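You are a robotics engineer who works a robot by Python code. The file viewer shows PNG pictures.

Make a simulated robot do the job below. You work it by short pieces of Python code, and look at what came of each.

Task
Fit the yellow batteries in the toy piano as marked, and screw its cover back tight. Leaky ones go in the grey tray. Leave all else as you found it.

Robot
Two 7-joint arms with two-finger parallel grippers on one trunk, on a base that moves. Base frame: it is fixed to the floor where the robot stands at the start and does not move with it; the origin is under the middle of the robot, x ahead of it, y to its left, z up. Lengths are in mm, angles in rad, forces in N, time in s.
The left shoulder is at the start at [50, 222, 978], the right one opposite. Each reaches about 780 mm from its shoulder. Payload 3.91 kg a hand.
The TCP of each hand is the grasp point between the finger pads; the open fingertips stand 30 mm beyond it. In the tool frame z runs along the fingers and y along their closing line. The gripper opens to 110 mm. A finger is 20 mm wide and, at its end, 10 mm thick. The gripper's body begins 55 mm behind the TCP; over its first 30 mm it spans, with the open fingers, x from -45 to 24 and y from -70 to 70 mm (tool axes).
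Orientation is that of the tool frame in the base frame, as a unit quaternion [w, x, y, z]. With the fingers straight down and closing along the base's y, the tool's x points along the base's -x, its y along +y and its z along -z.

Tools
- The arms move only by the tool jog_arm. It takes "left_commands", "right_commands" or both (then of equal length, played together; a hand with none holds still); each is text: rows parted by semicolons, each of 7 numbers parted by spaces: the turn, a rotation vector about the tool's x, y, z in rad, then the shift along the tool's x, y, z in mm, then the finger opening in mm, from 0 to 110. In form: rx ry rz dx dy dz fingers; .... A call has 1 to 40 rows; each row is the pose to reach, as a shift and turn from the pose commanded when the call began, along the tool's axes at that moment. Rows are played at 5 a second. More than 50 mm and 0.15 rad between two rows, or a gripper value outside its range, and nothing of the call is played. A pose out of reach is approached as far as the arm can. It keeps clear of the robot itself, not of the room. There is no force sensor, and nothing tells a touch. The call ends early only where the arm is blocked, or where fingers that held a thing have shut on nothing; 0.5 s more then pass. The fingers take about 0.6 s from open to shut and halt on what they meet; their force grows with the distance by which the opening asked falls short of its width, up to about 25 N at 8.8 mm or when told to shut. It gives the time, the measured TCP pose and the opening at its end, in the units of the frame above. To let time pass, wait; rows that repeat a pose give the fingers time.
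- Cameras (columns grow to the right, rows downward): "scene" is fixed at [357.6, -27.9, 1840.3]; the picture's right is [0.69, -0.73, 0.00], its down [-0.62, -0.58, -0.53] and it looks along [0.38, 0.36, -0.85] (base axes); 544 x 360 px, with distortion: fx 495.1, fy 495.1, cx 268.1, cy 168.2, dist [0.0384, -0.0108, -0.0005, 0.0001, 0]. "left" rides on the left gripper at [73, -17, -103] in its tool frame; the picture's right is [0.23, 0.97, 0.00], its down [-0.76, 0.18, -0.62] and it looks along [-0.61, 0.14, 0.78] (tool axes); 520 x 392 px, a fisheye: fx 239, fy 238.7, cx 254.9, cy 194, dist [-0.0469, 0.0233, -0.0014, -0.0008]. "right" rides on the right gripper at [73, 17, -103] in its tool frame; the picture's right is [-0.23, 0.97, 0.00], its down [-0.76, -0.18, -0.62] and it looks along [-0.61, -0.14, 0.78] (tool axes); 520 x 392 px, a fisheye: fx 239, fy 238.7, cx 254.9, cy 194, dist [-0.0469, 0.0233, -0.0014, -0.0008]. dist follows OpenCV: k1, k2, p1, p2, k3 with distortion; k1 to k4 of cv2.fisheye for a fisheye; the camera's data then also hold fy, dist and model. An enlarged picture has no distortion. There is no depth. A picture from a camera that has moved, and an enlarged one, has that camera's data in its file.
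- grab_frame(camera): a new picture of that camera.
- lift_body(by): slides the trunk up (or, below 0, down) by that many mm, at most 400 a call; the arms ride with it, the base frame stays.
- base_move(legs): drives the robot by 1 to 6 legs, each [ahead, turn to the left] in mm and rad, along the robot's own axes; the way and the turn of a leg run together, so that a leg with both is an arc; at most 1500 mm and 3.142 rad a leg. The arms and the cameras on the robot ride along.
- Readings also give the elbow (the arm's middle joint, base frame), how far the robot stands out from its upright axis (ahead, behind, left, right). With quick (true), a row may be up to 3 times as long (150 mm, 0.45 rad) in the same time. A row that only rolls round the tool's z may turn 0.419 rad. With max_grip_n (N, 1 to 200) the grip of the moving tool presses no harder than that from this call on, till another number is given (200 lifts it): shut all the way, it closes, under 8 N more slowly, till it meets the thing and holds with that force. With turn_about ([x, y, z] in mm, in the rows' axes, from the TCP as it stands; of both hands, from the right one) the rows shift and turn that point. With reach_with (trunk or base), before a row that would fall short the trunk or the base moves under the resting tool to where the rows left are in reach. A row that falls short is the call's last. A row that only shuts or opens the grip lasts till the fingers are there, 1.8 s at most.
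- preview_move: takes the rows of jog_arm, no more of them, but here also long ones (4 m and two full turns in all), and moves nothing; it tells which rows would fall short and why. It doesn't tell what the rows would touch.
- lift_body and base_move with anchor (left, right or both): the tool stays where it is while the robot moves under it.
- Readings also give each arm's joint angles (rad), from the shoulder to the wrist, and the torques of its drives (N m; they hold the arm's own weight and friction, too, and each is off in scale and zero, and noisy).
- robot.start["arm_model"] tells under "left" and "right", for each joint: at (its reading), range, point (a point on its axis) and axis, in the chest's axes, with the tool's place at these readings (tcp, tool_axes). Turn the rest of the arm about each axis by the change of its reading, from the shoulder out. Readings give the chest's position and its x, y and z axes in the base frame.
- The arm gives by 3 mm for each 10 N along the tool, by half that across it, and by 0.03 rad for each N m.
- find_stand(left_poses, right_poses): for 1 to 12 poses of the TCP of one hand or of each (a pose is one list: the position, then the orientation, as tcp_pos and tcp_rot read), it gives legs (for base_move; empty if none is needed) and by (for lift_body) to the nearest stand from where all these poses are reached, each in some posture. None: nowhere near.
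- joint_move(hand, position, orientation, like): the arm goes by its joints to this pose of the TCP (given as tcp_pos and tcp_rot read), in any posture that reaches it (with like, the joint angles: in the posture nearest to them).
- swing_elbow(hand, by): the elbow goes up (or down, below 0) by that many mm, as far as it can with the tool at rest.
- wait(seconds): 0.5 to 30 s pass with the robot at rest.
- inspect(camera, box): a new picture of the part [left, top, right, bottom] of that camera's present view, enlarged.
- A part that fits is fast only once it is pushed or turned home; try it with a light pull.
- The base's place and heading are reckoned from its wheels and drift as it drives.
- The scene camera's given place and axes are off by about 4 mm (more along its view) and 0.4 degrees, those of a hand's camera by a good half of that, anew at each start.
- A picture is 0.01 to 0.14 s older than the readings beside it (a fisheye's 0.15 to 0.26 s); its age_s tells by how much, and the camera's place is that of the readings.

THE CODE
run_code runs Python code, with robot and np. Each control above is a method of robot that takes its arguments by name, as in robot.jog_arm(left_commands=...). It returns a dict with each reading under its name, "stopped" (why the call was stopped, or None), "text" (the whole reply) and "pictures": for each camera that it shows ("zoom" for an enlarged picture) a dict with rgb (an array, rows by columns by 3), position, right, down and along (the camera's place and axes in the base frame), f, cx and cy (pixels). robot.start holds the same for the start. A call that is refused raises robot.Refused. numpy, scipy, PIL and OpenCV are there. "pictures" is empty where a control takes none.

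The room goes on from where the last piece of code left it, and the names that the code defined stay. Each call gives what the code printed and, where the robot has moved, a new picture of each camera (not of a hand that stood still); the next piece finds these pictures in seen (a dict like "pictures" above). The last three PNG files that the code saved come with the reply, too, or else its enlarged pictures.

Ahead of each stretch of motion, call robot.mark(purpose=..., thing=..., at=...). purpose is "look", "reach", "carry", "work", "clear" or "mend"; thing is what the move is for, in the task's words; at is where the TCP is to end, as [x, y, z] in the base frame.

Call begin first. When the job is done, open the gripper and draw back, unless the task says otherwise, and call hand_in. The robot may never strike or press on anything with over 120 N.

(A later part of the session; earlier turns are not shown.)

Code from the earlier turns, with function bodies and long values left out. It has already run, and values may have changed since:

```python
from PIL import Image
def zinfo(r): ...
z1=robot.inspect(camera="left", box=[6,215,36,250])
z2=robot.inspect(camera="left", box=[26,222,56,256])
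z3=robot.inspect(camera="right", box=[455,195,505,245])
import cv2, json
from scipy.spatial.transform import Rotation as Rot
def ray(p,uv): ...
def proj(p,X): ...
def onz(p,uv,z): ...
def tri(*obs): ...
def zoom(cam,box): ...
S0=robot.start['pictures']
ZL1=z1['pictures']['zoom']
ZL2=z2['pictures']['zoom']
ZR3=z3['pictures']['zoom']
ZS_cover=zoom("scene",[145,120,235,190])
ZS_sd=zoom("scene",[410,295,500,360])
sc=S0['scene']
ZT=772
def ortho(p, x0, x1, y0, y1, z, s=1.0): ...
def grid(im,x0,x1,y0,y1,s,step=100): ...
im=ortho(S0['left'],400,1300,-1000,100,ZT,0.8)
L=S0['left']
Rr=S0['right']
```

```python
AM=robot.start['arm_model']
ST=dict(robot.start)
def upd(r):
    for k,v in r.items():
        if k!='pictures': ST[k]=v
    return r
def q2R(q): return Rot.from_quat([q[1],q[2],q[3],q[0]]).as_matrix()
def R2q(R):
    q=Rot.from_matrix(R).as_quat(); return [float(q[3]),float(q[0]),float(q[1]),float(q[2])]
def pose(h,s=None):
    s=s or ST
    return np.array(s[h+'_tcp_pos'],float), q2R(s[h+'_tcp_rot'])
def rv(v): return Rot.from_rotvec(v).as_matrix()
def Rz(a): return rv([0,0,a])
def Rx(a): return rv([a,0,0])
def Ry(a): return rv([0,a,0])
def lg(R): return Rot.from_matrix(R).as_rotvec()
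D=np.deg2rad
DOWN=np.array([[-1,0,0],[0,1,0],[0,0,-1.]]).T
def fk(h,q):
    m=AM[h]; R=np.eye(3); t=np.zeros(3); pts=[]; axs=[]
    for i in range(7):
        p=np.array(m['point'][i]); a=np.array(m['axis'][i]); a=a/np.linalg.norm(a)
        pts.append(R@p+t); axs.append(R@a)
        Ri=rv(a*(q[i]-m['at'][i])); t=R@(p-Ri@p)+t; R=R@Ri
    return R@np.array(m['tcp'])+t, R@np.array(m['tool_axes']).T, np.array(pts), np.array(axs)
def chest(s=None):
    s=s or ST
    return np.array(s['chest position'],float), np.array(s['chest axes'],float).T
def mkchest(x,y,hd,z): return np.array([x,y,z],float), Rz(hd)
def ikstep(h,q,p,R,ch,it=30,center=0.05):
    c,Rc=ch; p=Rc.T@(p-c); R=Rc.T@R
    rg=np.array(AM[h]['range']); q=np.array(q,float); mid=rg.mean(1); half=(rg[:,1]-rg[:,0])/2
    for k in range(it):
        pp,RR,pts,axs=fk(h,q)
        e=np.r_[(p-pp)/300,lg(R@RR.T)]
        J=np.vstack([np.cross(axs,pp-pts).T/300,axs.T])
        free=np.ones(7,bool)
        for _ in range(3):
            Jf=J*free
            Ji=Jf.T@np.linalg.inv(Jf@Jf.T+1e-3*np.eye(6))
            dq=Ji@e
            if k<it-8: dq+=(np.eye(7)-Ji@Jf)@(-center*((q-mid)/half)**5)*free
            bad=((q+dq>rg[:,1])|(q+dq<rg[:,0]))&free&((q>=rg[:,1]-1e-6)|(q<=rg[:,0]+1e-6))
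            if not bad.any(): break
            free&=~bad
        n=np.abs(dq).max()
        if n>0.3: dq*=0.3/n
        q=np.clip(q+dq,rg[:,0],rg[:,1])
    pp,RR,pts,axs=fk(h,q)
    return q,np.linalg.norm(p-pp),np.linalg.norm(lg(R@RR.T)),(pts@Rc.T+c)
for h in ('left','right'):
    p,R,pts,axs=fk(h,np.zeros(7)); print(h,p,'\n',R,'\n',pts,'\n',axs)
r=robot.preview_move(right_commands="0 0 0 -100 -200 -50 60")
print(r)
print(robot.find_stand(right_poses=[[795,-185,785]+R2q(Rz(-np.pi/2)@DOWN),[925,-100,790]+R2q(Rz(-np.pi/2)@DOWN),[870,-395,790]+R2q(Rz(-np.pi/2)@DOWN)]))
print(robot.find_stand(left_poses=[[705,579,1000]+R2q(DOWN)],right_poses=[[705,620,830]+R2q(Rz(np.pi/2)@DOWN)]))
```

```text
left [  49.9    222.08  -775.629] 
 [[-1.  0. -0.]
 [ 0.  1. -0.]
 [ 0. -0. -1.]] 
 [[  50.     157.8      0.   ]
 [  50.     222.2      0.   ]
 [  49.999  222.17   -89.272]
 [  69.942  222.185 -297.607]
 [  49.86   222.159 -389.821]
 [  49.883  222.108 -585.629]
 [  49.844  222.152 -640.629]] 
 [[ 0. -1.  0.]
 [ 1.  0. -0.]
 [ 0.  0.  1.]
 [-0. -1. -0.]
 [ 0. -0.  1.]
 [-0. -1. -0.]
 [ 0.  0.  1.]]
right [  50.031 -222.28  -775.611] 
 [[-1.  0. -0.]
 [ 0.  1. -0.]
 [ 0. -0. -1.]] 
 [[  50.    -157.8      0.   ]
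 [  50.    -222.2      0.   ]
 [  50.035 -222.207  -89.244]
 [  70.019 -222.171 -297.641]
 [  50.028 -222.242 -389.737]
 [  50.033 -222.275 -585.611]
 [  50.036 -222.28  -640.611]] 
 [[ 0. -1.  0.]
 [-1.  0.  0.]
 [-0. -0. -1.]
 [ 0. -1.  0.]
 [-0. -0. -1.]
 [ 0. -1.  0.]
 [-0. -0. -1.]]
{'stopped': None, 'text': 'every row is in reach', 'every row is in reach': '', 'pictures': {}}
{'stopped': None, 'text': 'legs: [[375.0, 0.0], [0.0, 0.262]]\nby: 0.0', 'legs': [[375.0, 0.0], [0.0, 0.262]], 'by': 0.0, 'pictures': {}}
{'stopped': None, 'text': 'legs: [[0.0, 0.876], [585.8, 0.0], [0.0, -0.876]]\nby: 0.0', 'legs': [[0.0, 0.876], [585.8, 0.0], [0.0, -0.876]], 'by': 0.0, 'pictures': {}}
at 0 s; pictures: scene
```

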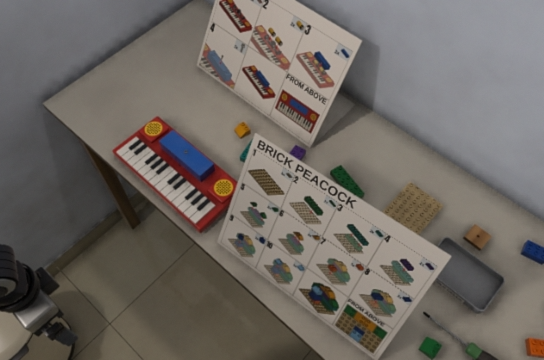

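```python
from scipy.spatial.transform import Slerp
from scipy.ndimage import gaussian_filter1d
def path(start,wps,v=40,w=0.12,blend=3.0,ease=True,minrows=1):
    """poses (one per row) along the polyline start->wps with rounded corners; v mm/row, w rad/row; blend in rows"""
    P=[start]+list(wps); ps=[np.array(P[0][0],float)]; qs=[Rot.from_matrix(P[0][1]).as_quat()]
    sub=20
    for (a,b) in zip(P[:-1],P[1:]):
        pa,Ra=np.array(a[0],float),a[1]; pb,Rb=np.array(b[0],float),b[1]
        vv=b[2] if len(b)>2 else v
        r=lg(Ra.T@Rb); T=max(np.linalg.norm(pb-pa)/vv,np.linalg.norm(r)/w,1e-3); n=max(1,int(np.ceil(T*sub)))
        for i in range(1,n+1):
            ps.append(pa+(pb-pa)*i/n); q=Rot.from_matrix(Ra@rv(r*i/n)).as_quat()
            qs.append(q if q@qs[-1]>0 else -q)
    X=np.hstack([np.array(ps),np.array(qs)])
    k=int(blend*sub)
    if k>1:
        Xp=np.vstack([np.repeat(X[:1],k-1,0),X,np.repeat(X[-1:],k-1,0)])
        X=np.stack([np.convolve(Xp[:,j],np.ones(k)/k,'valid') for j in range(7)],1)
    n=max(minrows,int(np.ceil((len(X)-1)/sub)))
    idx=np.linspace(0,len(X)-1,n+1)[1:]
    out=[]
    for t in idx:
        i=min(int(t),len(X)-2); x=X[i]+(X[i+1]-X[i])*(t-i)
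        out.append((x[:3],Rot.from_quat(x[3:]/np.linalg.norm(x[3:])).as_matrix()))
    return out
def quad(a,b,c,d,n=25):
    a,b,c,d=map(lambda x:np.array(x,float),(a,b,c,d)); u=np.linspace(0,1,n)
    return np.array([(a*(1-s)+b*s)*(1-t)+(d*(1-s)+c*s)*t for s in u for t in u])
OB={'peacock':quad((611,370,765),(654,-50,765),(800,-35,1045),(757,385,1045)),
    'pianosheet':quad((949,818,765),(959,390,765),(1105,390,1045),(1095,818,1045)),
    'tv':quad((965,-275,765),(965,-600,765),(965,-600,1100),(965,-275,1100)),
    'wall':quad((-100,1025,800),(1100,1025,800),(1100,1025,1600),(-100,1025,1600),40)}
def segd(P,a,b):
    t=np.clip((P-a)@(b-a)/((b-a)@(b-a)),0,1); return np.linalg.norm(P-(a+t[:,None]*(b-a)),axis=1).min()
def caps(pts,p,R):
    T=lambda x:p+R@np.array(x,float)
    return [('upper',pts[1],pts[3],65),('fore',pts[3],pts[5],55),('wrist',pts[5],T([0,0,-100]),50),('body',T([-10,-60,-80]),T([-10,60,-80]),42),
            ('cam',T([78,-25,-110]),T([78,25,-110]),30),('fing',T([0,0,-40]),T([0,0,5]),35)]
def sim(h,q,poses,ch,every=4,show=True):
    worst={}
    for i,(p,R) in enumerate(poses):
        q,ep,er,pts=ikstep(h,q,p,R,ch,it=14)
        for on,P in OB.items():
            for nm,a,b,r in caps(pts,p,R):
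                d=segd(P,a,b)-r
                if on not in worst or d<worst[on][0]: worst[on]=(round(d),nm,i)
        if show and (i%every==0 or i==len(poses)-1 or ep>2): print(i,np.round(p),np.round(q,2),'err %.1f %.3f'%(ep,er),'elb',np.round(pts[3]))
    print({k:v for k,v in worst.items() if v[0]<200})
    return q
def frame(z,x):
    z=np.array(z,float); z/=np.linalg.norm(z); x=np.array(x,float); x=x-z*(x@z); x/=np.linalg.norm(x)
    return np.stack([x,np.cross(z,x),z],1)
def dn(deg):  # fingers down, tool x (camera side) pointing to base azimuth deg
    return frame([0,0,-1],[np.cos(D(deg)),np.sin(D(deg)),0])
def ride(pR,c0,c1):
    T=c1[1]@c0[1].T; return (T@(pR[0]-c0[0])+c1[0], T@pR[1])
ch0=chest(); chB=mkchest(300,0,0,1160)
qr=np.array(ST['right_joint angles']); ql=np.array(ST['left_joint angles'])
s=ride(pose('right'),ch0,chB)
P=path(s,[((700,-200,1080),dn(120)),((795,-190,930),dn(90)),((795,-190,795),dn(90))])
q1=sim('right',qr,P,chB)
Rh=frame([np.cos(D(60)),np.sin(D(60)),0],[0,0,-1])
P2=path(P[-1],[((790,-195,900),dn(90)),((620,-200,980),frame([0.5,0,-0.8],[-1,0.2,0])),((580,60,1000),Rh)])
q2=sim('right',q1,P2,chB)
s=ride(pose('left'),ch0,chB)
for az in (60,150,240):
    P3=path(s,[((580,60,1160),dn(az)),((580,60,1050),dn(az))])
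    q3=sim('left',ql,P3,chB)
```

```text
0 [ 638.   47. 1159.] [ 1.82  0.06 -1.2   1.6   1.85 -1.94  1.66] err 0.0 0.000 elb [ 637. -220. 1240.]
4 [ 662.  -46. 1129.] [ 1.91  0.41 -1.42  1.82  1.95 -1.76  1.87] err 0.0 0.000 elb [ 613. -324. 1257.]
8 [ 690. -159. 1093.] [ 1.95  0.77 -1.6   1.93  1.9  -1.69  2.05] err 0.0 0.000 elb [ 562. -415. 1243.]
12 [ 753. -194.  996.] [ 1.78  0.78 -1.76  1.76  1.71 -1.5   2.3 ] err 0.0 0.000 elb [ 571. -418. 1203.]
16 [ 795. -190.  853.] [ 1.47  0.64 -1.8   1.47  1.51 -1.27  2.42] err 0.0 0.000 elb [ 599. -384. 1129.]
19 [ 795. -190.  795.] [ 1.32  0.59 -1.76  1.37  1.42 -1.2   2.39] err 0.0 0.000 elb [ 598. -373. 1091.]
{'peacock': (44, 'cam', 16), 'tv': (91, 'body', 16)}
0 [ 795. -190.  802.] [ 1.31  0.6  -1.74  1.38  1.41 -1.23  2.4 ] err 0.0 0.000 elb [ 597. -375. 1092.]
4 [ 778. -195.  902.] [ 1.46  0.73 -1.64  1.64  1.44 -1.43  2.41] err 0.0 0.000 elb [ 584. -406. 1133.]
8 [ 724. -197.  931.] [ 1.52  0.87 -1.66  2.05  1.25 -1.48  2.27] err 0.0 0.000 elb [ 557. -437. 1147.]
12 [ 668. -199.  957.] [ 1.56  1.01 -1.68  2.41  1.06 -1.51  2.06] err 0.0 0.000 elb [ 526. -463. 1155.]
14 [ 641. -199.  970.] [ 1.6   1.06 -1.71  2.51  1.01 -1.49  1.9 ] err 12.0 0.021 elb [ 513. -472. 1162.]
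15 [ 629. -196.  976.] [ 1.67  1.05 -1.77  2.51  1.   -1.44  1.82] err 28.0 0.050 elb [ 515. -471. 1172.]
16 [ 620. -186.  980.] [ 1.74  1.02 -1.85  2.51  0.97 -1.37  1.79] err 42.1 0.072 elb [ 521. -466. 1184.]
17 [ 615. -170.  982.] [ 1.81  0.95 -1.96  2.51  0.89 -1.29  1.82] err 53.8 0.086 elb [ 534. -454. 1198.]
18 [ 612. -150.  984.] [ 1.86  0.86 -2.06  2.51  0.75 -1.21  1.91] err 63.4 0.088 elb [ 552. -436. 1210.]
19 [ 609. -130.  985.] [ 1.87  0.76 -2.15  2.51  0.56 -1.17  2.02] err 71.3 0.077 elb [ 570. -415. 1217.]
20 [ 606. -110.  987.] [ 1.83  0.67 -2.23  2.51  0.31 -1.18  2.14] err 76.2 0.050 elb [ 588. -394. 1212.]
21 [603. -90. 988.] [ 1.75  0.59 -2.29  2.51  0.05 -1.25  2.22] err 75.8 0.011 elb [ 603. -376. 1193.]
22 [600. -70. 990.] [ 1.67  0.55 -2.33  2.51 -0.18 -1.32  2.23] err 69.3 0.026 elb [ 612. -365. 1171.]
23 [597. -50. 992.] [ 1.6   0.52 -2.35  2.51 -0.36 -1.35  2.2 ] err 58.9 0.042 elb [ 616. -358. 1153.]
24 [594. -30. 993.] [ 1.55  0.5  -2.34  2.51 -0.48 -1.36  2.14] err 46.6 0.045 elb [ 617. -354. 1139.]
25 [591. -10. 995.] [ 1.5   0.5  -2.33  2.51 -0.58 -1.33  2.08] err 33.3 0.037 elb [ 617. -352. 1129.]
26 [588.  10. 996.] [ 1.47  0.5  -2.3   2.51 -0.66 -1.29  2.01] err 19.4 0.024 elb [ 616. -351. 1119.]
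27 [585.  30. 998.] [ 1.43  0.5  -2.26  2.51 -0.72 -1.23  1.94] err 4.9 0.007 elb [ 614. -351. 1111.]
28 [582.  47. 999.] [ 1.39  0.5  -2.21  2.48 -0.78 -1.15  1.9 ] err 0.0 0.000 elb [ 612. -351. 1099.]
30 [ 580.   60. 1000.] [ 1.3   0.52 -2.13  2.44 -0.84 -1.04  1.84] err 0.0 0.000 elb [ 604. -356. 1078.]
{'peacock': (44, 'cam', 5), 'tv': (91, 'body', 0)}
0 [ 565.  400. 1185.] [ 0.49  2.    0.02  1.99  2.16 -1.87  0.39] err 0.0 0.000 elb [ 309.  493. 1279.]
4 [ 568.  337. 1181.] [ 0.31  2.1   0.21  2.11  2.29 -1.72  0.17] err 0.0 0.000 elb [ 322.  476. 1313.]
8 [ 571.  262. 1175.] [ 0.04  2.2   0.53  2.19  2.4  -1.59 -0.07] err 0.0 0.000 elb [ 360.  457. 1344.]
12 [ 575.  186. 1169.] [-0.24  2.34  0.88  2.2   2.45 -1.49 -0.3 ] err 0.0 0.000 elb [ 415.  426. 1368.]
16 [ 578.  110. 1164.] [-0.51  2.52  1.18  2.13  2.43 -1.44 -0.52] err 0.0 0.000 elb [ 480.  381. 1377.]
18 [ 579.   75. 1156.] [-0.79  2.57  1.47  2.09  2.29 -1.53 -0.52] err 5.2 0.026 elb [ 537.  368. 1341.]
19 [ 580.   64. 1137.] [-0.83  2.57  1.45  2.11  2.23 -1.47 -0.53] err 13.6 0.075 elb [ 544.  368. 1333.]
20 [ 580.   60. 1107.] [-1.14  2.57  1.68  2.17  2.04 -1.6  -0.4 ] err 16.5 0.090 elb [ 586.  368. 1271.]
21 [ 580.   60. 1076.] [-1.15  2.57  1.72  2.22  1.92 -1.62 -0.36] err 42.8 0.168 elb [ 587.  368. 1269.]
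22 [ 580.   60. 1057.] [-1.15  2.57  1.52  2.27  1.95 -1.45 -0.43] err 14.0 0.029 elb [ 588.  368. 1265.]
23 [ 580.   60. 1050.] [-1.15  2.57  1.49  2.27  1.94 -1.43 -0.43] err 14.3 0.030 elb [ 589.  368. 1264.]
{'peacock': (145, 'body', 23)}
0 [ 566.  397. 1185.] [ 0.48  2.01  0.03  2.    2.17 -1.86  0.41] err 0.0 0.000 elb [ 310.  492. 1281.]
4 [ 571.  272. 1176.] [ 0.12  2.23  0.42  2.18  2.41 -1.57  0.52] err 0.0 0.000 elb [ 346.  452. 1350.]
8 [ 577.  120. 1164.] [-0.35  2.55  1.01  2.14  2.52 -1.37  0.71] err 0.0 0.000 elb [ 449.  375. 1396.]
10 [ 580.   68. 1137.] [-0.82  2.57  1.43  2.12  2.25 -1.46  1.01] err 10.9 0.060 elb [ 541.  368. 1336.]
11 [ 580.   60. 1106.] [-1.14  2.57  1.68  2.17  2.03 -1.59  1.17] err 16.4 0.090 elb [ 586.  368. 1271.]
12 [ 580.   60. 1075.] [-1.15  2.57  1.72  2.23  1.92 -1.62  1.22] err 43.8 0.172 elb [ 587.  368. 1269.]
13 [ 580.   60. 1056.] [-1.15  2.57  1.52  2.27  1.95 -1.45  1.14] err 13.9 0.029 elb [ 588.  368. 1265.]
14 [ 580.   60. 1050.] [-1.15  2.57  1.49  2.27  1.94 -1.43  1.14] err 14.3 0.030 elb [ 589.  368. 1264.]
{'peacock': (144, 'body', 14)}
0 [ 566.  397. 1185.] [ 0.48  2.01  0.03  2.    2.17 -1.86  0.43] err 0.0 0.000 elb [ 309.  491. 1282.]
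4 [ 571.  272. 1176.] [ 0.16  2.3   0.35  2.18  2.45 -1.53  1.07] err 0.0 0.000 elb [ 336.  440. 1363.]
8 [ 577.  121. 1165.] [-0.34  2.55  0.99  2.14  2.53 -1.36  1.99] err 0.0 0.000 elb [ 445.  374. 1399.]
10 [ 580.   68. 1137.] [-0.85  2.57  1.47  2.12  2.23 -1.49  2.56] err 10.3 0.057 elb [ 547.  368. 1331.]
11 [ 580.   60. 1106.] [-1.14  2.57  1.68  2.17  2.04 -1.59  2.74] err 16.5 0.090 elb [ 586.  368. 1271.]
12 [ 580.   60. 1075.] [-1.15  2.57  1.72  2.23  1.92 -1.62  2.79] err 43.3 0.170 elb [ 587.  368. 1269.]
13 [ 580.   60. 1057.] [-1.15  2.57  1.52  2.27  1.95 -1.45  2.71] err 14.0 0.030 elb [ 588.  368. 1265.]
14 [ 580.   60. 1050.] [-1.15  2.57  1.49  2.27  1.94 -1.43  2.71] err 14.4 0.030 elb [ 589.  368. 1264.]
{'peacock': (135, 'body', 14)}
at 0 s; pictures: none, as the robot has not moved
```

```python
CMD={h:pose(h) for h in ('left','right')}
GR={'left':110.0,'right':110.0}
def rows(h,poses,grips,start=None):
    p0,R0=start or CMD[h]; out=[]
    for (p,R),g in zip(poses,grips):
        r=lg(R0.T@R); d=R0.T@(np.array(p)-p0)
        out.append("%.5f %.5f %.5f %.3f %.3f %.3f %.1f"%(*r,*d,g))
    return "; ".join(out)
def glist(h,g,n):
    if g is None: return [GR[h]]*n
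    if np.isscalar(g): return [float(g)]*n
    g=list(g); return g+[g[-1]]*(n-len(g))
def status(hs=('left','right')):
    for h in hs:
        p,R=pose(h); print(h,'tcp',p,'cmd-meas',CMD[h][0]-p,'rot',lg(CMD[h][1]@R.T),'grip',ST[h+'_grip_width'],'\n   q',ST[h+'_joint angles'],'elb',ST[h+'_elbow'],'\n   tq',ST[h+'_joint torques'])
    print('t',ST['time_s'],'base',ST['robot x, y, heading'],'chest',ST['chest position'],'stopped',ST['stopped'])
LOG=[]
def go(left=None,right=None,gl=None,gr=None,preview=False,quiet=False,**kw):
    n=max(len(left or []),len(right or [])); a={}; end={}
    for h,P,g in (('left',left,gl),('right',right,gr)):
        if P:
            P=list(P)+[P[-1]]*(n-len(P)); G=glist(h,g,n)
            a[h+'_commands']=rows(h,P,G); end[h]=(P[-1],G[-1])
    if preview:
        t=robot.preview_move(**a)['text']; print(n,'rows:',t); return t.startswith('every row is in reach')
    r=upd(robot.jog_arm(**a,**kw))
    for h,(P,g) in end.items():
        CMD[h]=(np.array(P[0],float),P[1]); GR[h]=g
        if r['stopped']: CMD[h]=pose(h)
    LOG.append({k:v for k,v in r.items() if k!='pictures'})
    if r['stopped']: print(r['text'])
    if not quiet: status(list(end))
    return r
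def body(fn,**kw):
    c0=chest(); r=upd(fn(**kw)); c1=chest()
    for h in CMD: CMD[h]=ride(CMD[h],c0,c1)
    LOG.append({k:v for k,v in r.items() if k!='pictures'})
    if r['stopped']: print(r['text'])
    return r
robot.mark(purpose="reach",thing="screwdriver",at=[795,-190,800])
r=body(robot.lift_body,by=210); print(r['text'])
r=body(robot.base_move,legs=[[315,0]]); print(r['text'])
status()
```

```text
time_s: 3.1
left_tcp_pos: [265.9, 402.7, 1212.2]
left_tcp_rot: [0.0, -0.001, 1.0, 0.0]
left_grip_width: 110.0
left_joint angles: [0.487, 1.957, 0.054, 1.979, 2.142, -1.915, 0.424]
left_joint torques: [2.58, 9.05, 4.74, -2.3, 0.15, -0.05, 0.0]
left_elbow: [18.9, 497.7, 1295.2]
right_tcp_pos: [337.2, 51.7, 1189.4]
right_tcp_rot: [0.0, 0.001, 1.0, 0.0]
right_grip_width: 109.8
right_joint angles: [1.765, 0.014, -1.122, 1.578, 1.789, -2.012, 1.658]
right_joint torques: [11.32, 0.42, 5.28, -0.73, 0.12, -0.03, -0.07]
right_elbow: [340.0, -207.1, 1248.0]
trunk travel left (down, up): [-430.0, 53.0]
robot x, y, heading: [-1.7, 0.9, -0.003]
stands out: [400.0, 293.0, 567.0, 293.0]
chest position: [0.6, 0.8, 1186.6]
chest axes: [[1.0, 0.0, 0.0001], [0.0, 1.0, 0.0], [-0.0001, 0.0, 1.0]]
time_s: 5.1
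left_tcp_pos: [581.3, 401.9, 1212.6]
left_tcp_rot: [-0.001, 0.003, 1.0, 0.0]
left_grip_width: 110.0
left_joint angles: [0.482, 1.958, 0.058, 1.976, 2.143, -1.915, 0.422]
left_joint torques: [3.1, 9.24, 4.57, -2.03, 0.08, -0.07, 0.05]
left_elbow: [328.5, 493.6, 1294.9]
right_tcp_pos: [652.2, 49.6, 1188.6]
right_tcp_rot: [-0.002, 0.003, 1.0, -0.001]
right_grip_width: 109.8
right_joint angles: [1.765, 0.014, -1.122, 1.576, 1.791, -2.012, 1.656]
right_joint torques: [11.39, 0.57, 5.07, -0.3, 0.18, 0.03, -0.09]
right_elbow: [653.3, -208.7, 1254.5]
trunk travel left (down, up): [-428.0, 54.0]
robot x, y, heading: [314.2, 3.1, -0.001]
stands out: [402.0, 293.0, 567.0, 293.0]
chest position: [313.9, -0.1, 1186.1]
chest axes: [[1.0, -0.0057, -0.0016], [0.0057, 1.0, 0.0], [0.0016, 0.0, 1.0]]
left tcp [ 581.3  401.9 1212.6] cmd-meas [ 0.24  -0.112 -1.324] rot [ 0.    -0.     0.002] grip 110.0 
   q [0.482, 1.958, 0.058, 1.976, 2.143, -1.915, 0.422] elb [328.5, 493.6, 1294.9] 
   tq [3.1, 9.24, 4.57, -2.03, 0.08, -0.07, 0.05]
right tcp [ 652.2   49.6 1188.6] cmd-meas [-0.803  0.178 -2.04 ] rot [ 0.002 -0.002 -0.002] grip 109.8 
   q [1.765, 0.014, -1.122, 1.576, 1.791, -2.012, 1.656] elb [653.3, -208.7, 1254.5] 
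   tq [11.39, 0.57, 5.07, -0.3, 0.18, 0.03, -0.09]
t 5.1 base [314.2, 3.1, -0.001] chest [313.9, -0.1, 1186.1] stopped None
at 5 s; pictures: scene, right, left
```

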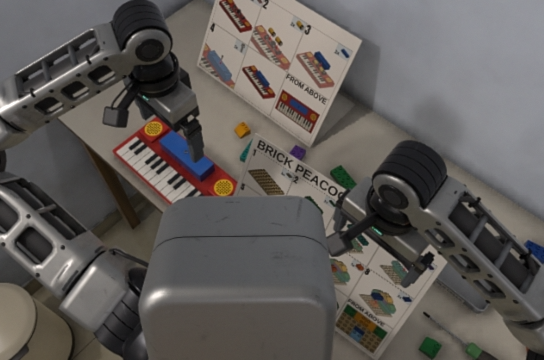

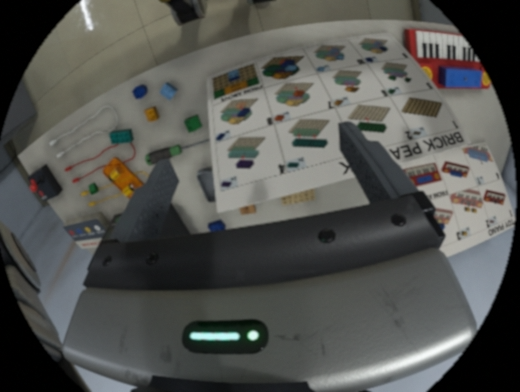

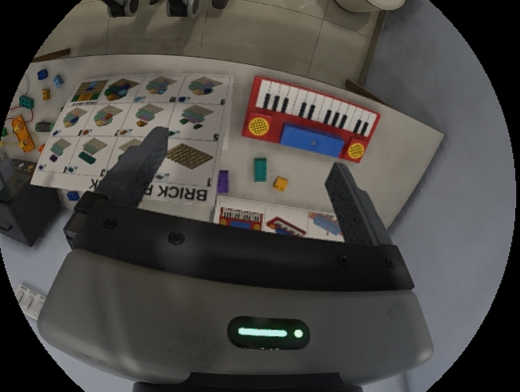

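```python
S1=dict(seen)
ZR_sd=zoom("right",[140,115,215,185])
ZR_cells=zoom("right",[95,150,150,200])
ZL_cells=zoom("left",[5,110,55,158])
```

```text
at 5 s; pictures: 030_zoom.png, 031_zoom.png, 032_zoom.png
```

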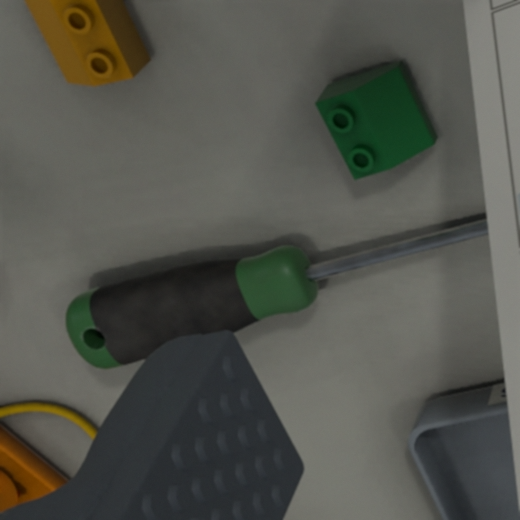

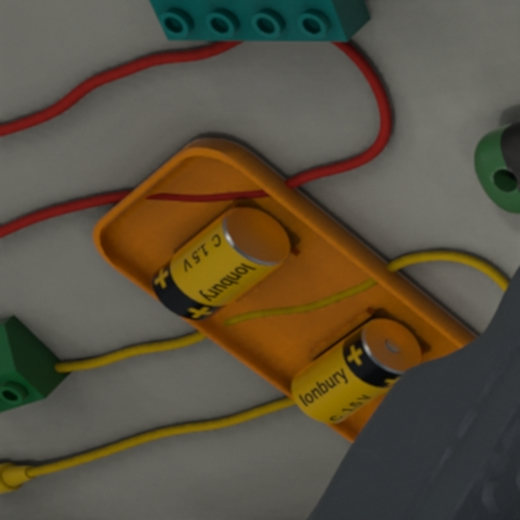

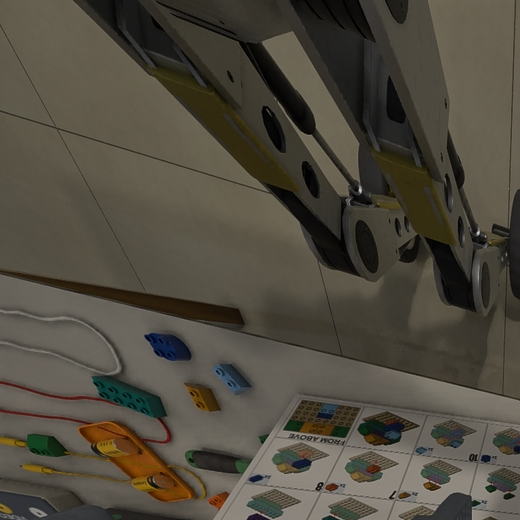

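```python
ZL_cover=zoom("left",[275,105,353,175])
ZL_screw=zoom("left",[294,122,334,162])
ZL_piano=zoom("left",[235,60,390,195])
```

```text
at 5 s; pictures: 033_zoom.png, 034_zoom.png, 035_zoom.png
```

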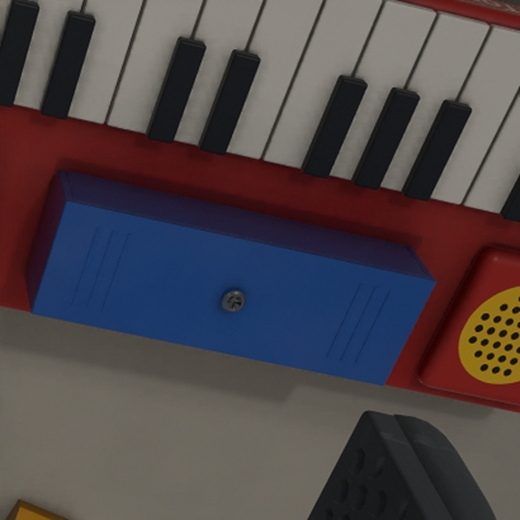

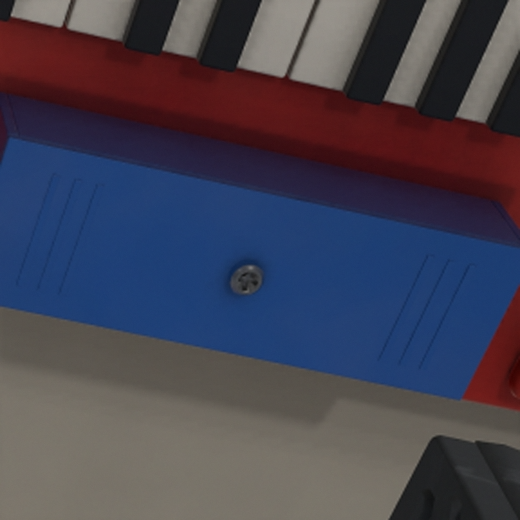

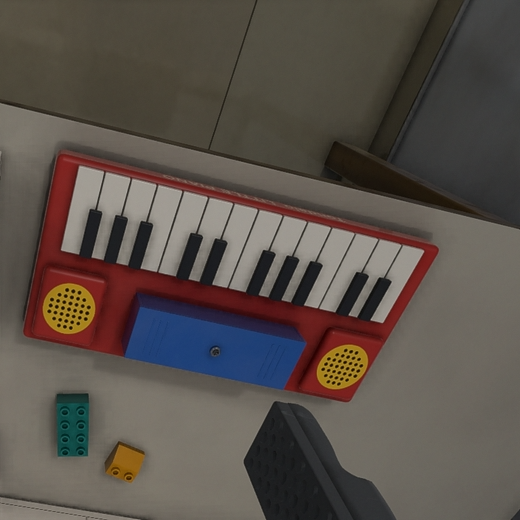

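```python
print('screw',tri((ZS_cover,(250,160)),(ZR3,(268,280)),(ZL_screw,(246,280))), tri((ZS_cover,(250,160)),(ZL_screw,(246,280))))
for a,b,c in [((113,106),(459,227),(436,281)),((186,51),(391,280),(385,385)),((394,223),(90,316),(31,314)),((322,286),(132,268),(66,201)),((329,319),(79,226),(59,169))]:
    print(tri((ZS_cover,a),(ZR3,b),(ZL_cover,c)))
print('green stud',tri((ZS_sd,(176,275)),(ZL2,(410,236)),(ZR_sd,(360,160))),tri((ZS_sd,(176,275)),(ZR_sd,(360,160))))
print('shaft root',tri((ZS_sd,(338,279)),(ZL2,(364,263)),(ZR_sd,(309,273))),tri((ZS_sd,(338,279)),(ZR_sd,(309,273))),tri((ZL2,(364,263)),(ZR_sd,(309,273))))
print('hole',tri((ZL2,(64,273)),(ZR_sd,(93,339))))
for z in (775,785):
    print(z,'root',onz(ZR_sd,(309,273),z),'shaft',onz(ZR_sd,(485,228),z),'end',onz(ZR_sd,(70,335),z),'tip',onz(ZS_sd,(99,97),z),onz(ZS_sd,(338,279),z))
print('peacock top',tri((sc,(256,133)),(S1['left'],(213,208))),tri((sc,(451,255)),(S1['left'],(31,185)),(S1['right'],(218,212))))
print('peacock bottom',tri((sc,(219,243)),(S1['left'],(236,75))),tri((sc,(376,360)),(S1['left'],(72,78)),(S1['right'],(208,67))))
print('table corner',tri((sc,(44,102)),(S1['left'],(444,134)),(L,(424,250))))
```

```text
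screw (array([703.68 , 571.006, 838.535]), [3.34, 6.66, 7.77]) (array([689.353, 547.453, 883.518]), [0.37, 0.37])
(array([680.449, 645.058, 834.466]), [3.28, 6.7, 7.69])
(array([726.071, 645.497, 834.496]), [2.5, 7.35, 7.46])
(array([726.956, 498.045, 835.403]), [3.04, 7.72, 8.03])
(array([680.991, 497.267, 834.97 ]), [3.03, 7.02, 7.6])
(array([680.751, 497.881, 803.839]), [3.14, 7.4, 7.75])
green stud (array([ 746.894, -124.304,  801.359]), [7.43, 3.5, 4.05]) (array([ 740.651, -118.379,  823.008]), [4.79, 4.79])
shaft root (array([ 790.302, -168.9  ,  791.505]), [7.28, 3.69, 3.81]) (array([ 786.756, -164.3  ,  803.76 ]), [5.17, 5.17]) (array([ 786.158, -169.398,  791.281]), [0.31, 0.31])
hole (array([ 785.748, -258.347,  810.195]), [0.25, 0.25])
775 root [ 793.126 -176.778  775.   ] shaft [790.947 -97.346 775.   ] end [ 796.649 -290.925  775.   ] tip [800.048 -64.829 775.   ] [ 804.421 -168.405  775.   ]
785 root [ 788.965 -172.097  785.   ] shaft [786.828 -94.2   785.   ] end [ 792.421 -284.037  785.   ] tip [795.895 -64.482 785.   ] [ 800.227 -167.087  785.   ]
peacock top (array([ 750.032,  374.671, 1058.747]), [0.68, 0.68]) (array([ 797.211,  -37.392, 1045.609]), [4.17, 3.55, 7.54])
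peacock bottom (array([606.405, 362.101, 786.74 ]), [1.01, 1.01]) (array([625.384, -40.422, 841.798]), [12.15, 3.76, 14.32])
table corner (array([ 572.266, 1035.426,  747.502]), [4.9, 4.54, 1.45])
at 5 s; pictures: none, as the robot has not moved
```

```python
def qnow(h): return np.array(ST[h+'_joint angles'],float)
def lin(a,b,n): return list(np.linspace(a,b,n+1)[1:])
CMD['right']=pose('right')
P=path(CMD['right'],[((725,-175,1130),dn(125)),((790,-185,1000),dn(92)),((790,-185,905),dn(92))])
sim('right',qnow('right'),P,chest())
if go(right=P,preview=True):
    r=go(right=P,gr=lin(110,56,10))
```

```text
0 [ 654.   45. 1187.] [ 1.82  0.05 -1.2   1.58  1.85 -1.94  1.65] err 0.0 0.000 elb [ 650. -221. 1268.]
4 [ 682.  -43. 1164.] [ 1.93  0.39 -1.42  1.76  1.96 -1.78  1.83] err 0.0 0.000 elb [ 626. -318. 1288.]
8 [ 718. -149. 1135.] [ 1.97  0.7  -1.6   1.83  1.93 -1.71  2.  ] err 0.0 0.000 elb [ 583. -401. 1279.]
12 [ 765. -181. 1050.] [ 1.84  0.74 -1.76  1.74  1.77 -1.54  2.29] err 0.0 0.000 elb [ 588. -409. 1245.]
16 [ 790. -185.  930.] [ 1.59  0.68 -1.82  1.61  1.58 -1.34  2.46] err 0.0 0.000 elb [ 605. -396. 1186.]
18 [ 790. -185.  905.] [ 1.52  0.67 -1.8   1.59  1.52 -1.31  2.46] err 0.0 0.000 elb [ 606. -395. 1169.]
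{'peacock': (41, 'cam', 18), 'tv': (99, 'body', 16)}
19 rows: every row is in reach
right tcp [ 788.7 -185.5  905.8] cmd-meas [ 1.3  0.5 -0.8] rot [-0.003  0.006 -0.002] grip 56.2 
   q [1.55, 0.679, -1.82, 1.6, 1.545, -1.3, 2.456] elb [603.7, -396.3, 1172.8] 
   tq [11.5, 0.64, 5.6, 0.09, -0.02, 0.11, -0.1]
t 9.3 base [314.1, 3.1, -0.001] chest [311.7, -0.8, 1180.1] stopped None
at 9 s; pictures: scene, right
```

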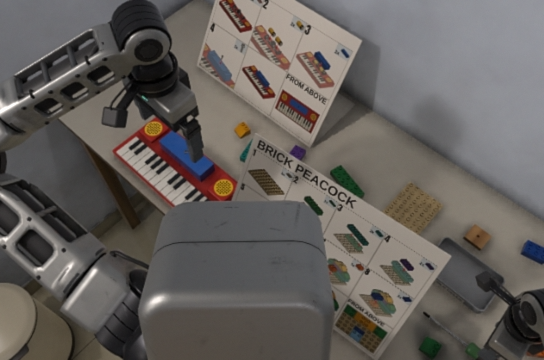

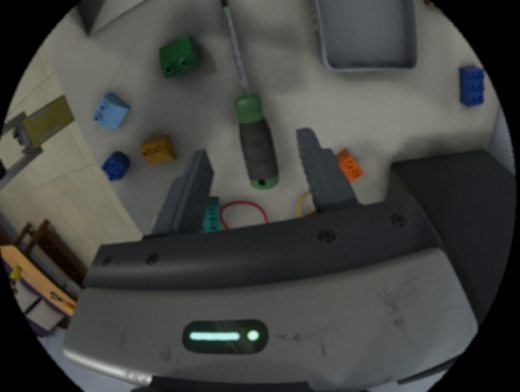

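```python
S2=dict(seen)
Z2a=zoom("right",[195,80,315,200])
Z2b=zoom("right",[140,0,270,130])
Z2c=zoom("right",[180,100,340,240])
```

```text
at 9 s; pictures: 039_zoom.png, 040_zoom.png, 041_zoom.png
```

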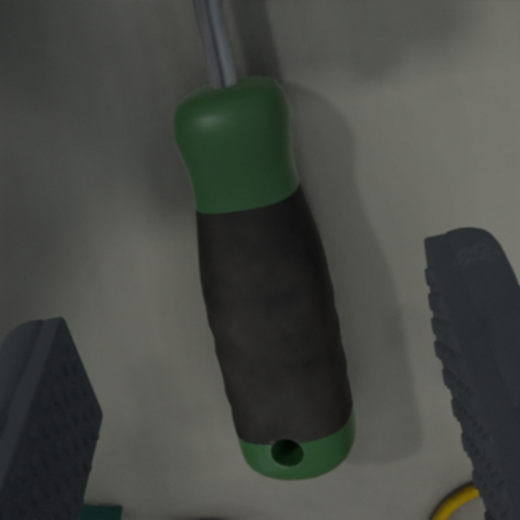

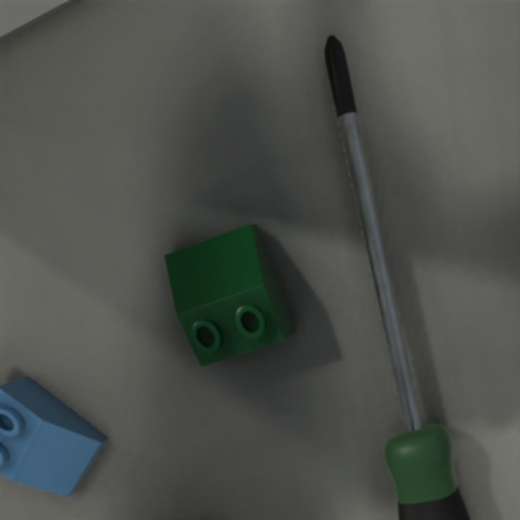

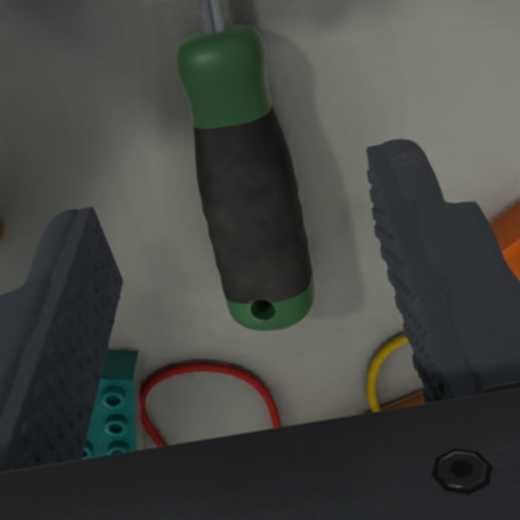

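```python
def intool(pic,pR):
    p,R=pR; o=dict(pic); o['position']=R.T@(np.array(pic['position'])-p)
    for k in ('right','down','along'): o[k]=R.T@np.array(pic[k])
    return o
def onplane(p,uv,n,c):
    o,d=ray(p,uv); n=np.array(n,float); return o+d*(c-o@n)/(d@n)
print('hole',tri((Z2a,(287,453)),(ZR_sd,(93,339))))
print('stud',tri((Z2b,(250,320)),(ZR_sd,(360,160))),tri((Z2b,(205,335)),(ZR_sd,(341,120))))
print('brick corner',tri((Z2b,(254,225)),(ZR_sd,(437,140))),tri((Z2b,(165,256)),(ZR_sd,(400,64))), tri((Z2b,(202,365)),(ZR_sd,(316,104))))
print('root',tri((Z2a,(224,92)),(ZR_sd,(309,273))))
T=intool(Z2c,pose('right')); print({k:v for k,v in T.items() if k!='rgb'})
print('finger L',onplane(T,(93,208),[0,1,0],-28.1),onplane(T,(122,283),[0,1,0],-28.1),onplane(T,(82,455),[0,1,0],-28.1),onplane(T,(12,465),[0,1,0],-28.1))
print('finger L z30',onplane(T,(93,208),[0,0,1],30),onplane(T,(122,283),[0,0,1],30),'R',onplane(T,(367,149),[0,0,1],30),onplane(T,(376,232),[0,0,1],30))
for z in (775,780,785):
    print(z,'tip',onz(Z2b,(332,36),z),'root',onz(Z2a,(224,88),z),'end',onz(Z2a,(301,478),z))
    for a,b in [((174,125),(288,103)),((196,209),(300,186)),((205,305),(332,280)),((238,432),(354,412))]:
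        A=onz(Z2a,a,z);B=onz(Z2a,b,z); print('   ',(A+B)/2,np.linalg.norm(A-B))
```

```text
hole (array([ 782.23 , -252.451,  817.163]), [1.18, 1.18])
stud (array([ 740.476, -121.211,  809.904]), [0.99, 0.99]) (array([ 724.682, -122.108,  809.549]), [0.78, 0.78])
brick corner (array([746.32 , -97.613, 789.923]), [0.31, 0.31]) (array([715.348, -99.564, 791.659]), [0.35, 0.35]) (array([ 718.228, -130.143,  805.4  ]), [0.77, 0.77])
root (array([ 783.667, -166.336,  797.631]), [0.15, 0.15])
{'position': array([  71.795,   15.236, -104.42 ]), 'right': array([-0.227,  0.974, -0.   ]), 'down': array([-0.762, -0.178, -0.622]), 'along': array([-0.606, -0.141,  0.783]), 'f': 696.4, 'cx': 241.8, 'cy': 342.1, 'age_s': 0.19}
finger L [ 15.219 -28.1    19.871] [ -2.435 -28.1    19.041] [ -2.9   -28.1   -29.249] [ 13.34  -28.1   -45.326]
finger L z30 [ 10.609 -31.631  30.   ] [ -9.024 -31.947  30.   ] R [10.504 26.985 30.   ] [-8.963 26.662 30.   ]
775 tip [781.86  -60.736 775.   ] root [ 781.983 -171.218  775.   ] end [ 780.904 -291.595  775.   ]
    [ 782.281 -177.44   775.   ] 28.58508476477014
    [ 782.241 -198.651  775.   ] 27.729741151156155
    [ 782.461 -225.994  775.   ] 36.032387608454734
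    [ 782.786 -270.005  775.   ] 36.1748319153101
780 tip [782.26  -61.856 780.   ] root [ 782.381 -169.993  780.   ] end [ 781.324 -287.814  780.   ]
    [ 782.672 -176.082  780.   ] 27.978182752779272
    [ 782.633 -196.843  780.   ] 27.140999300813238
    [ 782.849 -223.605  780.   ] 35.267368763264564
    [ 783.167 -266.683  780.   ] 35.4067887748576
785 tip [782.66  -62.977 785.   ] root [ 782.778 -168.767  785.   ] end [ 781.745 -284.033  785.   ]
    [ 783.063 -174.725  785.   ] 27.37128074078829
    [ 783.024 -195.035  785.   ] 26.552257450470098
    [ 783.236 -221.217  785.   ] 34.50234991807439
    [ 783.547 -263.36   785.   ] 34.63874563440522
at 9 s; pictures: none, as the robot has not moved
```

```python
r=robot.grab_frame(camera='right'); print({k:v for k,v in r.items() if k!='pictures'})
P=path(CMD['right'],[((787.5,-181,860),dn(90)),((787.5,-181,818),dn(90))],v=22,blend=2)
r=go(right=P)
Z3a=zoom("right",[180,90,340,240])
Z3b=zoom("right",[110,0,270,130])
```

```text
{'stopped': None, 'text': 'taken', 'taken': ''}
right tcp [ 786.7 -182.6  819. ] cmd-meas [ 0.8  1.6 -1. ] rot [-0.007  0.001  0.   ] grip 56.2 
   q [1.386, 0.604, -1.876, 1.47, 1.45, -1.145, 2.482] elb [611.3, -377.1, 1129.0] 
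   tq [12.25, 0.85, 5.11, 0.75, -0.02, 0.06, -0.06]
t 10.8 base [314.1, 3.1, -0.001] chest [311.8, 0.4, 1180.9] stopped None
at 11 s; pictures: scene, right, 044_zoom.png, 045_zoom.png
```

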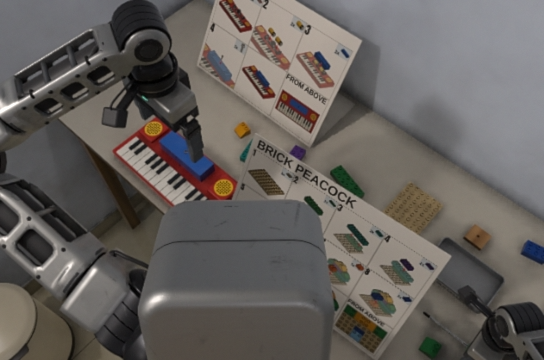

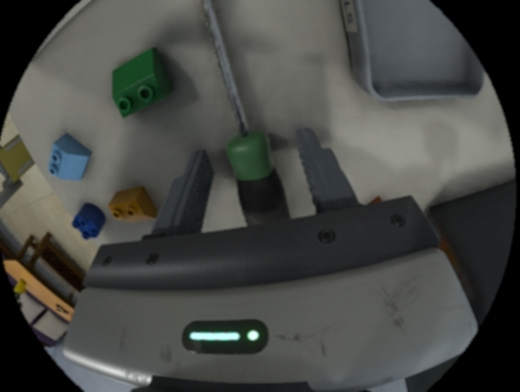

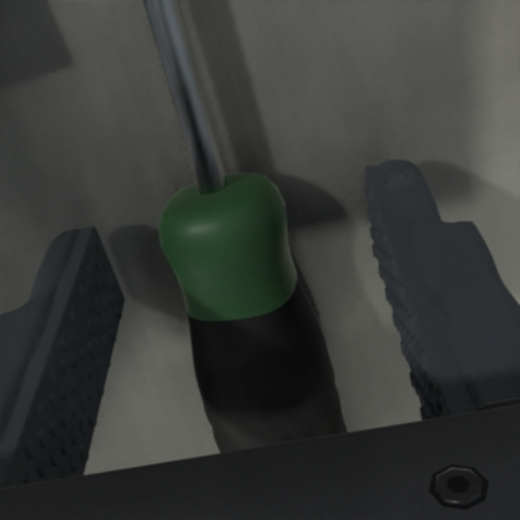

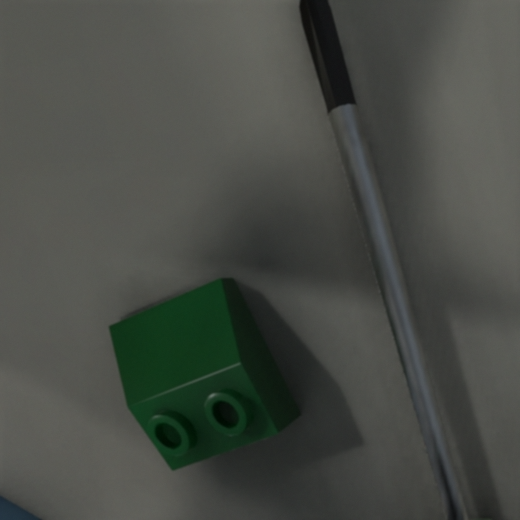

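```python
print('stud',tri((Z2b,(250,320)),(Z3b,(225,413))),tri((Z2b,(205,335)),(Z3b,(168,436))))
print('brick corner',tri((Z2b,(254,225)),(Z3b,(222,279))),tri((Z2b,(165,256)),(Z3b,(109,326))), tri((Z2b,(202,365)),(Z3b,(173,470))))
print('bottom corner',tri((Z2b,(296,334)),(Z3b,(300,412))))
print('root',tri((Z2a,(224,87)),(Z3a,(213,192))), 'black',tri((Z2b,(346,114)),(Z3b,(341,105))))
T=intool(Z3a,pose('right')); print({k:v for k,v in T.items() if k!='rgb'})
print('finger z30',onplane(T,(94,226),[0,0,1],30),onplane(T,(124,300),[0,0,1],30),'R',onplane(T,(365,168),[0,0,1],30))
for z in (790,795,800):
    for a,b in [((160,235),(286,205)),((187,312),(296,282))]:
        A=onz(Z3a,a,z);B=onz(Z3a,b,z); print(z,'   ',(A+B)/2,np.linalg.norm(A-B))
    for a,b in [((174,125),(288,103)),((196,209),(300,186))]:
        A=onz(Z2a,a,z);B=onz(Z2a,b,z); print(z,'  prev ',(A+B)/2,np.linalg.norm(A-B))
```

```text
stud (array([ 737.067, -120.908,  796.606]), [0.1, 0.1]) (array([ 720.542, -122.149,  797.302]), [0.25, 0.25])
brick corner (array([744.438, -96.474, 781.397]), [0.26, 0.26]) (array([711.032, -98.209, 780.028]), [0.31, 0.31]) (array([ 713.919, -130.526,  793.534]), [0.16, 0.16])
bottom corner (array([ 743.781, -129.1  ,  767.011]), [0.49, 0.49])
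root (array([ 783.499, -168.102,  787.557]), [0.5, 0.5]) black (array([781.985, -76.74 , 777.738]), [0.72, 0.72])
{'position': array([  73.73 ,   17.446, -102.957]), 'right': array([-0.229,  0.973, -0.   ]), 'down': array([-0.759, -0.179, -0.625]), 'along': array([-0.609, -0.143,  0.78 ]), 'f': 686.2, 'cx': 241.6, 'cy': 359.6, 'age_s': 0.181}
finger z30 [ 13.076 -29.414  30.   ] [ -6.47  -29.496  30.   ] R [12.759 28.807 30.   ]
790     [ 784.577 -173.838  790.   ] 27.7284296393706
790     [ 783.939 -193.634  790.   ] 26.329781996534432
790   prev  [ 783.454 -173.367  790.   ] 26.764378728797418
790   prev  [ 783.416 -193.227  790.   ] 25.963515600127185
795     [ 785.31  -171.414  795.   ] 26.68207380392264
795     [ 784.696 -190.462  795.   ] 25.336205317419907
795   prev  [ 783.845 -172.01   795.   ] 26.157476716806553
795   prev  [ 783.808 -191.419  795.   ] 25.37477374978404
800     [ 786.043 -168.99   800.   ] 25.635717968474683
800     [ 785.453 -187.291  800.   ] 24.342628638305495
800   prev  [ 784.237 -170.652  800.   ] 25.55057470481568
800   prev  [ 784.2   -189.612  800.   ] 24.786031899441127
at 11 s; pictures: none, as the robot has not moved
```

```python
for nm,p in (('reply',r['pictures'].get('right')),('seen',seen['right']),('zoom',Z3a),('new',robot.grab_frame(camera='right')['pictures']['right'])):
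    if p is None: print(nm,None); continue
    T=intool(p,pose('right')); print(nm,p['position'],T['position'],np.round(T['right'],4).tolist(),np.round(T['down'],4).tolist(),np.round(T['along'],4).tolist())
def fkw(h,s=None):
    s=s or ST; c,Rc=chest(s); p,R,_,_=fk(h,s[h+'_joint angles']); return Rc@p+c,Rc@R
for s in [robot.start]+LOG:
    for h in ('left','right'):
        p,R=fkw(h,s); pm,Rm=pose(h,s); print(h,p-pm,lg(R@Rm.T),end=' | ')
    print(s['chest position'])
print(ST['right_tcp_pos'],ST['right_tcp_rot'],type(ST['right_tcp_rot']))
for h in ('left','right'):
    T=intool(S0[h],pose(h,robot.start)); print(h,T['position'],np.round(T['right'],4).tolist(),np.round(T['down'],4).tolist(),np.round(T['along'],4).tolist())
    T=intool(S1[h],pose(h,LOG[1])); print(h,T['position'],np.round(T['right'],4).tolist(),np.round(T['down'],4).tolist(),np.round(T['along'],4).tolist())
```

```text
reply None
seen [ 804.  -109.6  922.5] [  73.73    17.446 -102.957] [-0.2293, 0.9734, -0.0001] [-0.7595, -0.1789, -0.6254] [-0.6087, -0.1434, 0.7803]
zoom [ 804.  -109.6  922.5] [  73.73    17.446 -102.957] [-0.2293, 0.9734, -0.0001] [-0.7595, -0.1789, -0.6254] [-0.6087, -0.1434, 0.7803]
new [ 804.  -109.6  922.5] [  73.73    17.446 -102.957] [-0.2293, 0.9734, -0.0001] [-0.7595, -0.1789, -0.6254] [-0.6087, -0.1434, 0.7803]
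left [ 0.334 -0.545  0.438] [ 0.     0.    -0.003] | right [ 0.331 -0.858  0.591] [-0.002 -0.001  0.003] | [0.4, -0.7, 977.9]
left [0.227 1.102 1.064] [-0.     0.    -0.001] | right [ 1.101 -0.029  0.087] [-0.    -0.     0.001] | [0.6, 0.8, 1186.6]
left [ 0.907 -0.43   0.139] [-0.001  0.001  0.   ] | right [-0.244 -0.756 -0.091] [0.002 0.    0.001] | [313.9, -0.1, 1186.1]
left [-0.278 -1.055 -1.647] [-0.002  0.     0.   ] | right [-0.065 -0.614 -0.513] [ 0.004 -0.001 -0.001] | [311.7, -0.8, 1180.1]
left [-0.58   0.139 -1.172] [0.001 0.    0.002] | right [ 0.295  1.12  -0.689] [-0.002 -0.001 -0.002] | [311.8, 0.4, 1180.9]
[786.7, -182.6, 819.0] [-0.002, 0.707, 0.707, 0.003] <class 'list'>
left [  73.833  -16.452 -103.6  ] [0.2246, 0.9745, 0.001] [-0.7619, 0.1762, -0.6232] [-0.6076, 0.1392, 0.782]
left [  72.797  -19.036 -105.055] [0.2274, 0.9738, 0.0016] [-0.7605, 0.1788, -0.6243] [-0.6082, 0.1407, 0.7812]
right [  73.531   15.453 -103.8  ] [-0.2252, 0.9744, -0.0009] [-0.7621, -0.1768, -0.6229] [-0.6071, -0.1396, 0.7823]
right [  74.807   15.146 -103.433] [-0.2257, 0.9742, -0.0016] [-0.7605, -0.1771, -0.6247] [-0.6089, -0.1397, 0.7809]
at 11 s; pictures: none, as the robot has not moved
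```

```python
PICK_SD=(np.array([786,-180.5,808.]),dn(90))
robot.mark(purpose="reach",thing="screwdriver",at=PICK_SD[0].tolist())
P=path(CMD['right'],[PICK_SD],v=6,blend=1)
P=P+[P[-1]]
r=go(right=P,gr=[50,44,38][:len(P)-1]+[0])
Z4a=zoom("right",[180,90,340,240])
```

```text
right tcp [ 785.8 -179.5  810. ] cmd-meas [ 0.2 -1.  -2. ] rot [-0.001  0.004  0.001] grip 26.5 
   q [1.367, 0.593, -1.878, 1.456, 1.438, -1.133, 2.485] elb [611.9, -376.1, 1124.5] 
   tq [10.55, 0.58, 4.37, 0.61, 0.11, 0.35, -0.08]
t 12.1 base [314.2, 3.1, -0.001] chest [311.5, 0.4, 1180.9] stopped None
at 12 s; pictures: scene, right, 049_zoom.png
```

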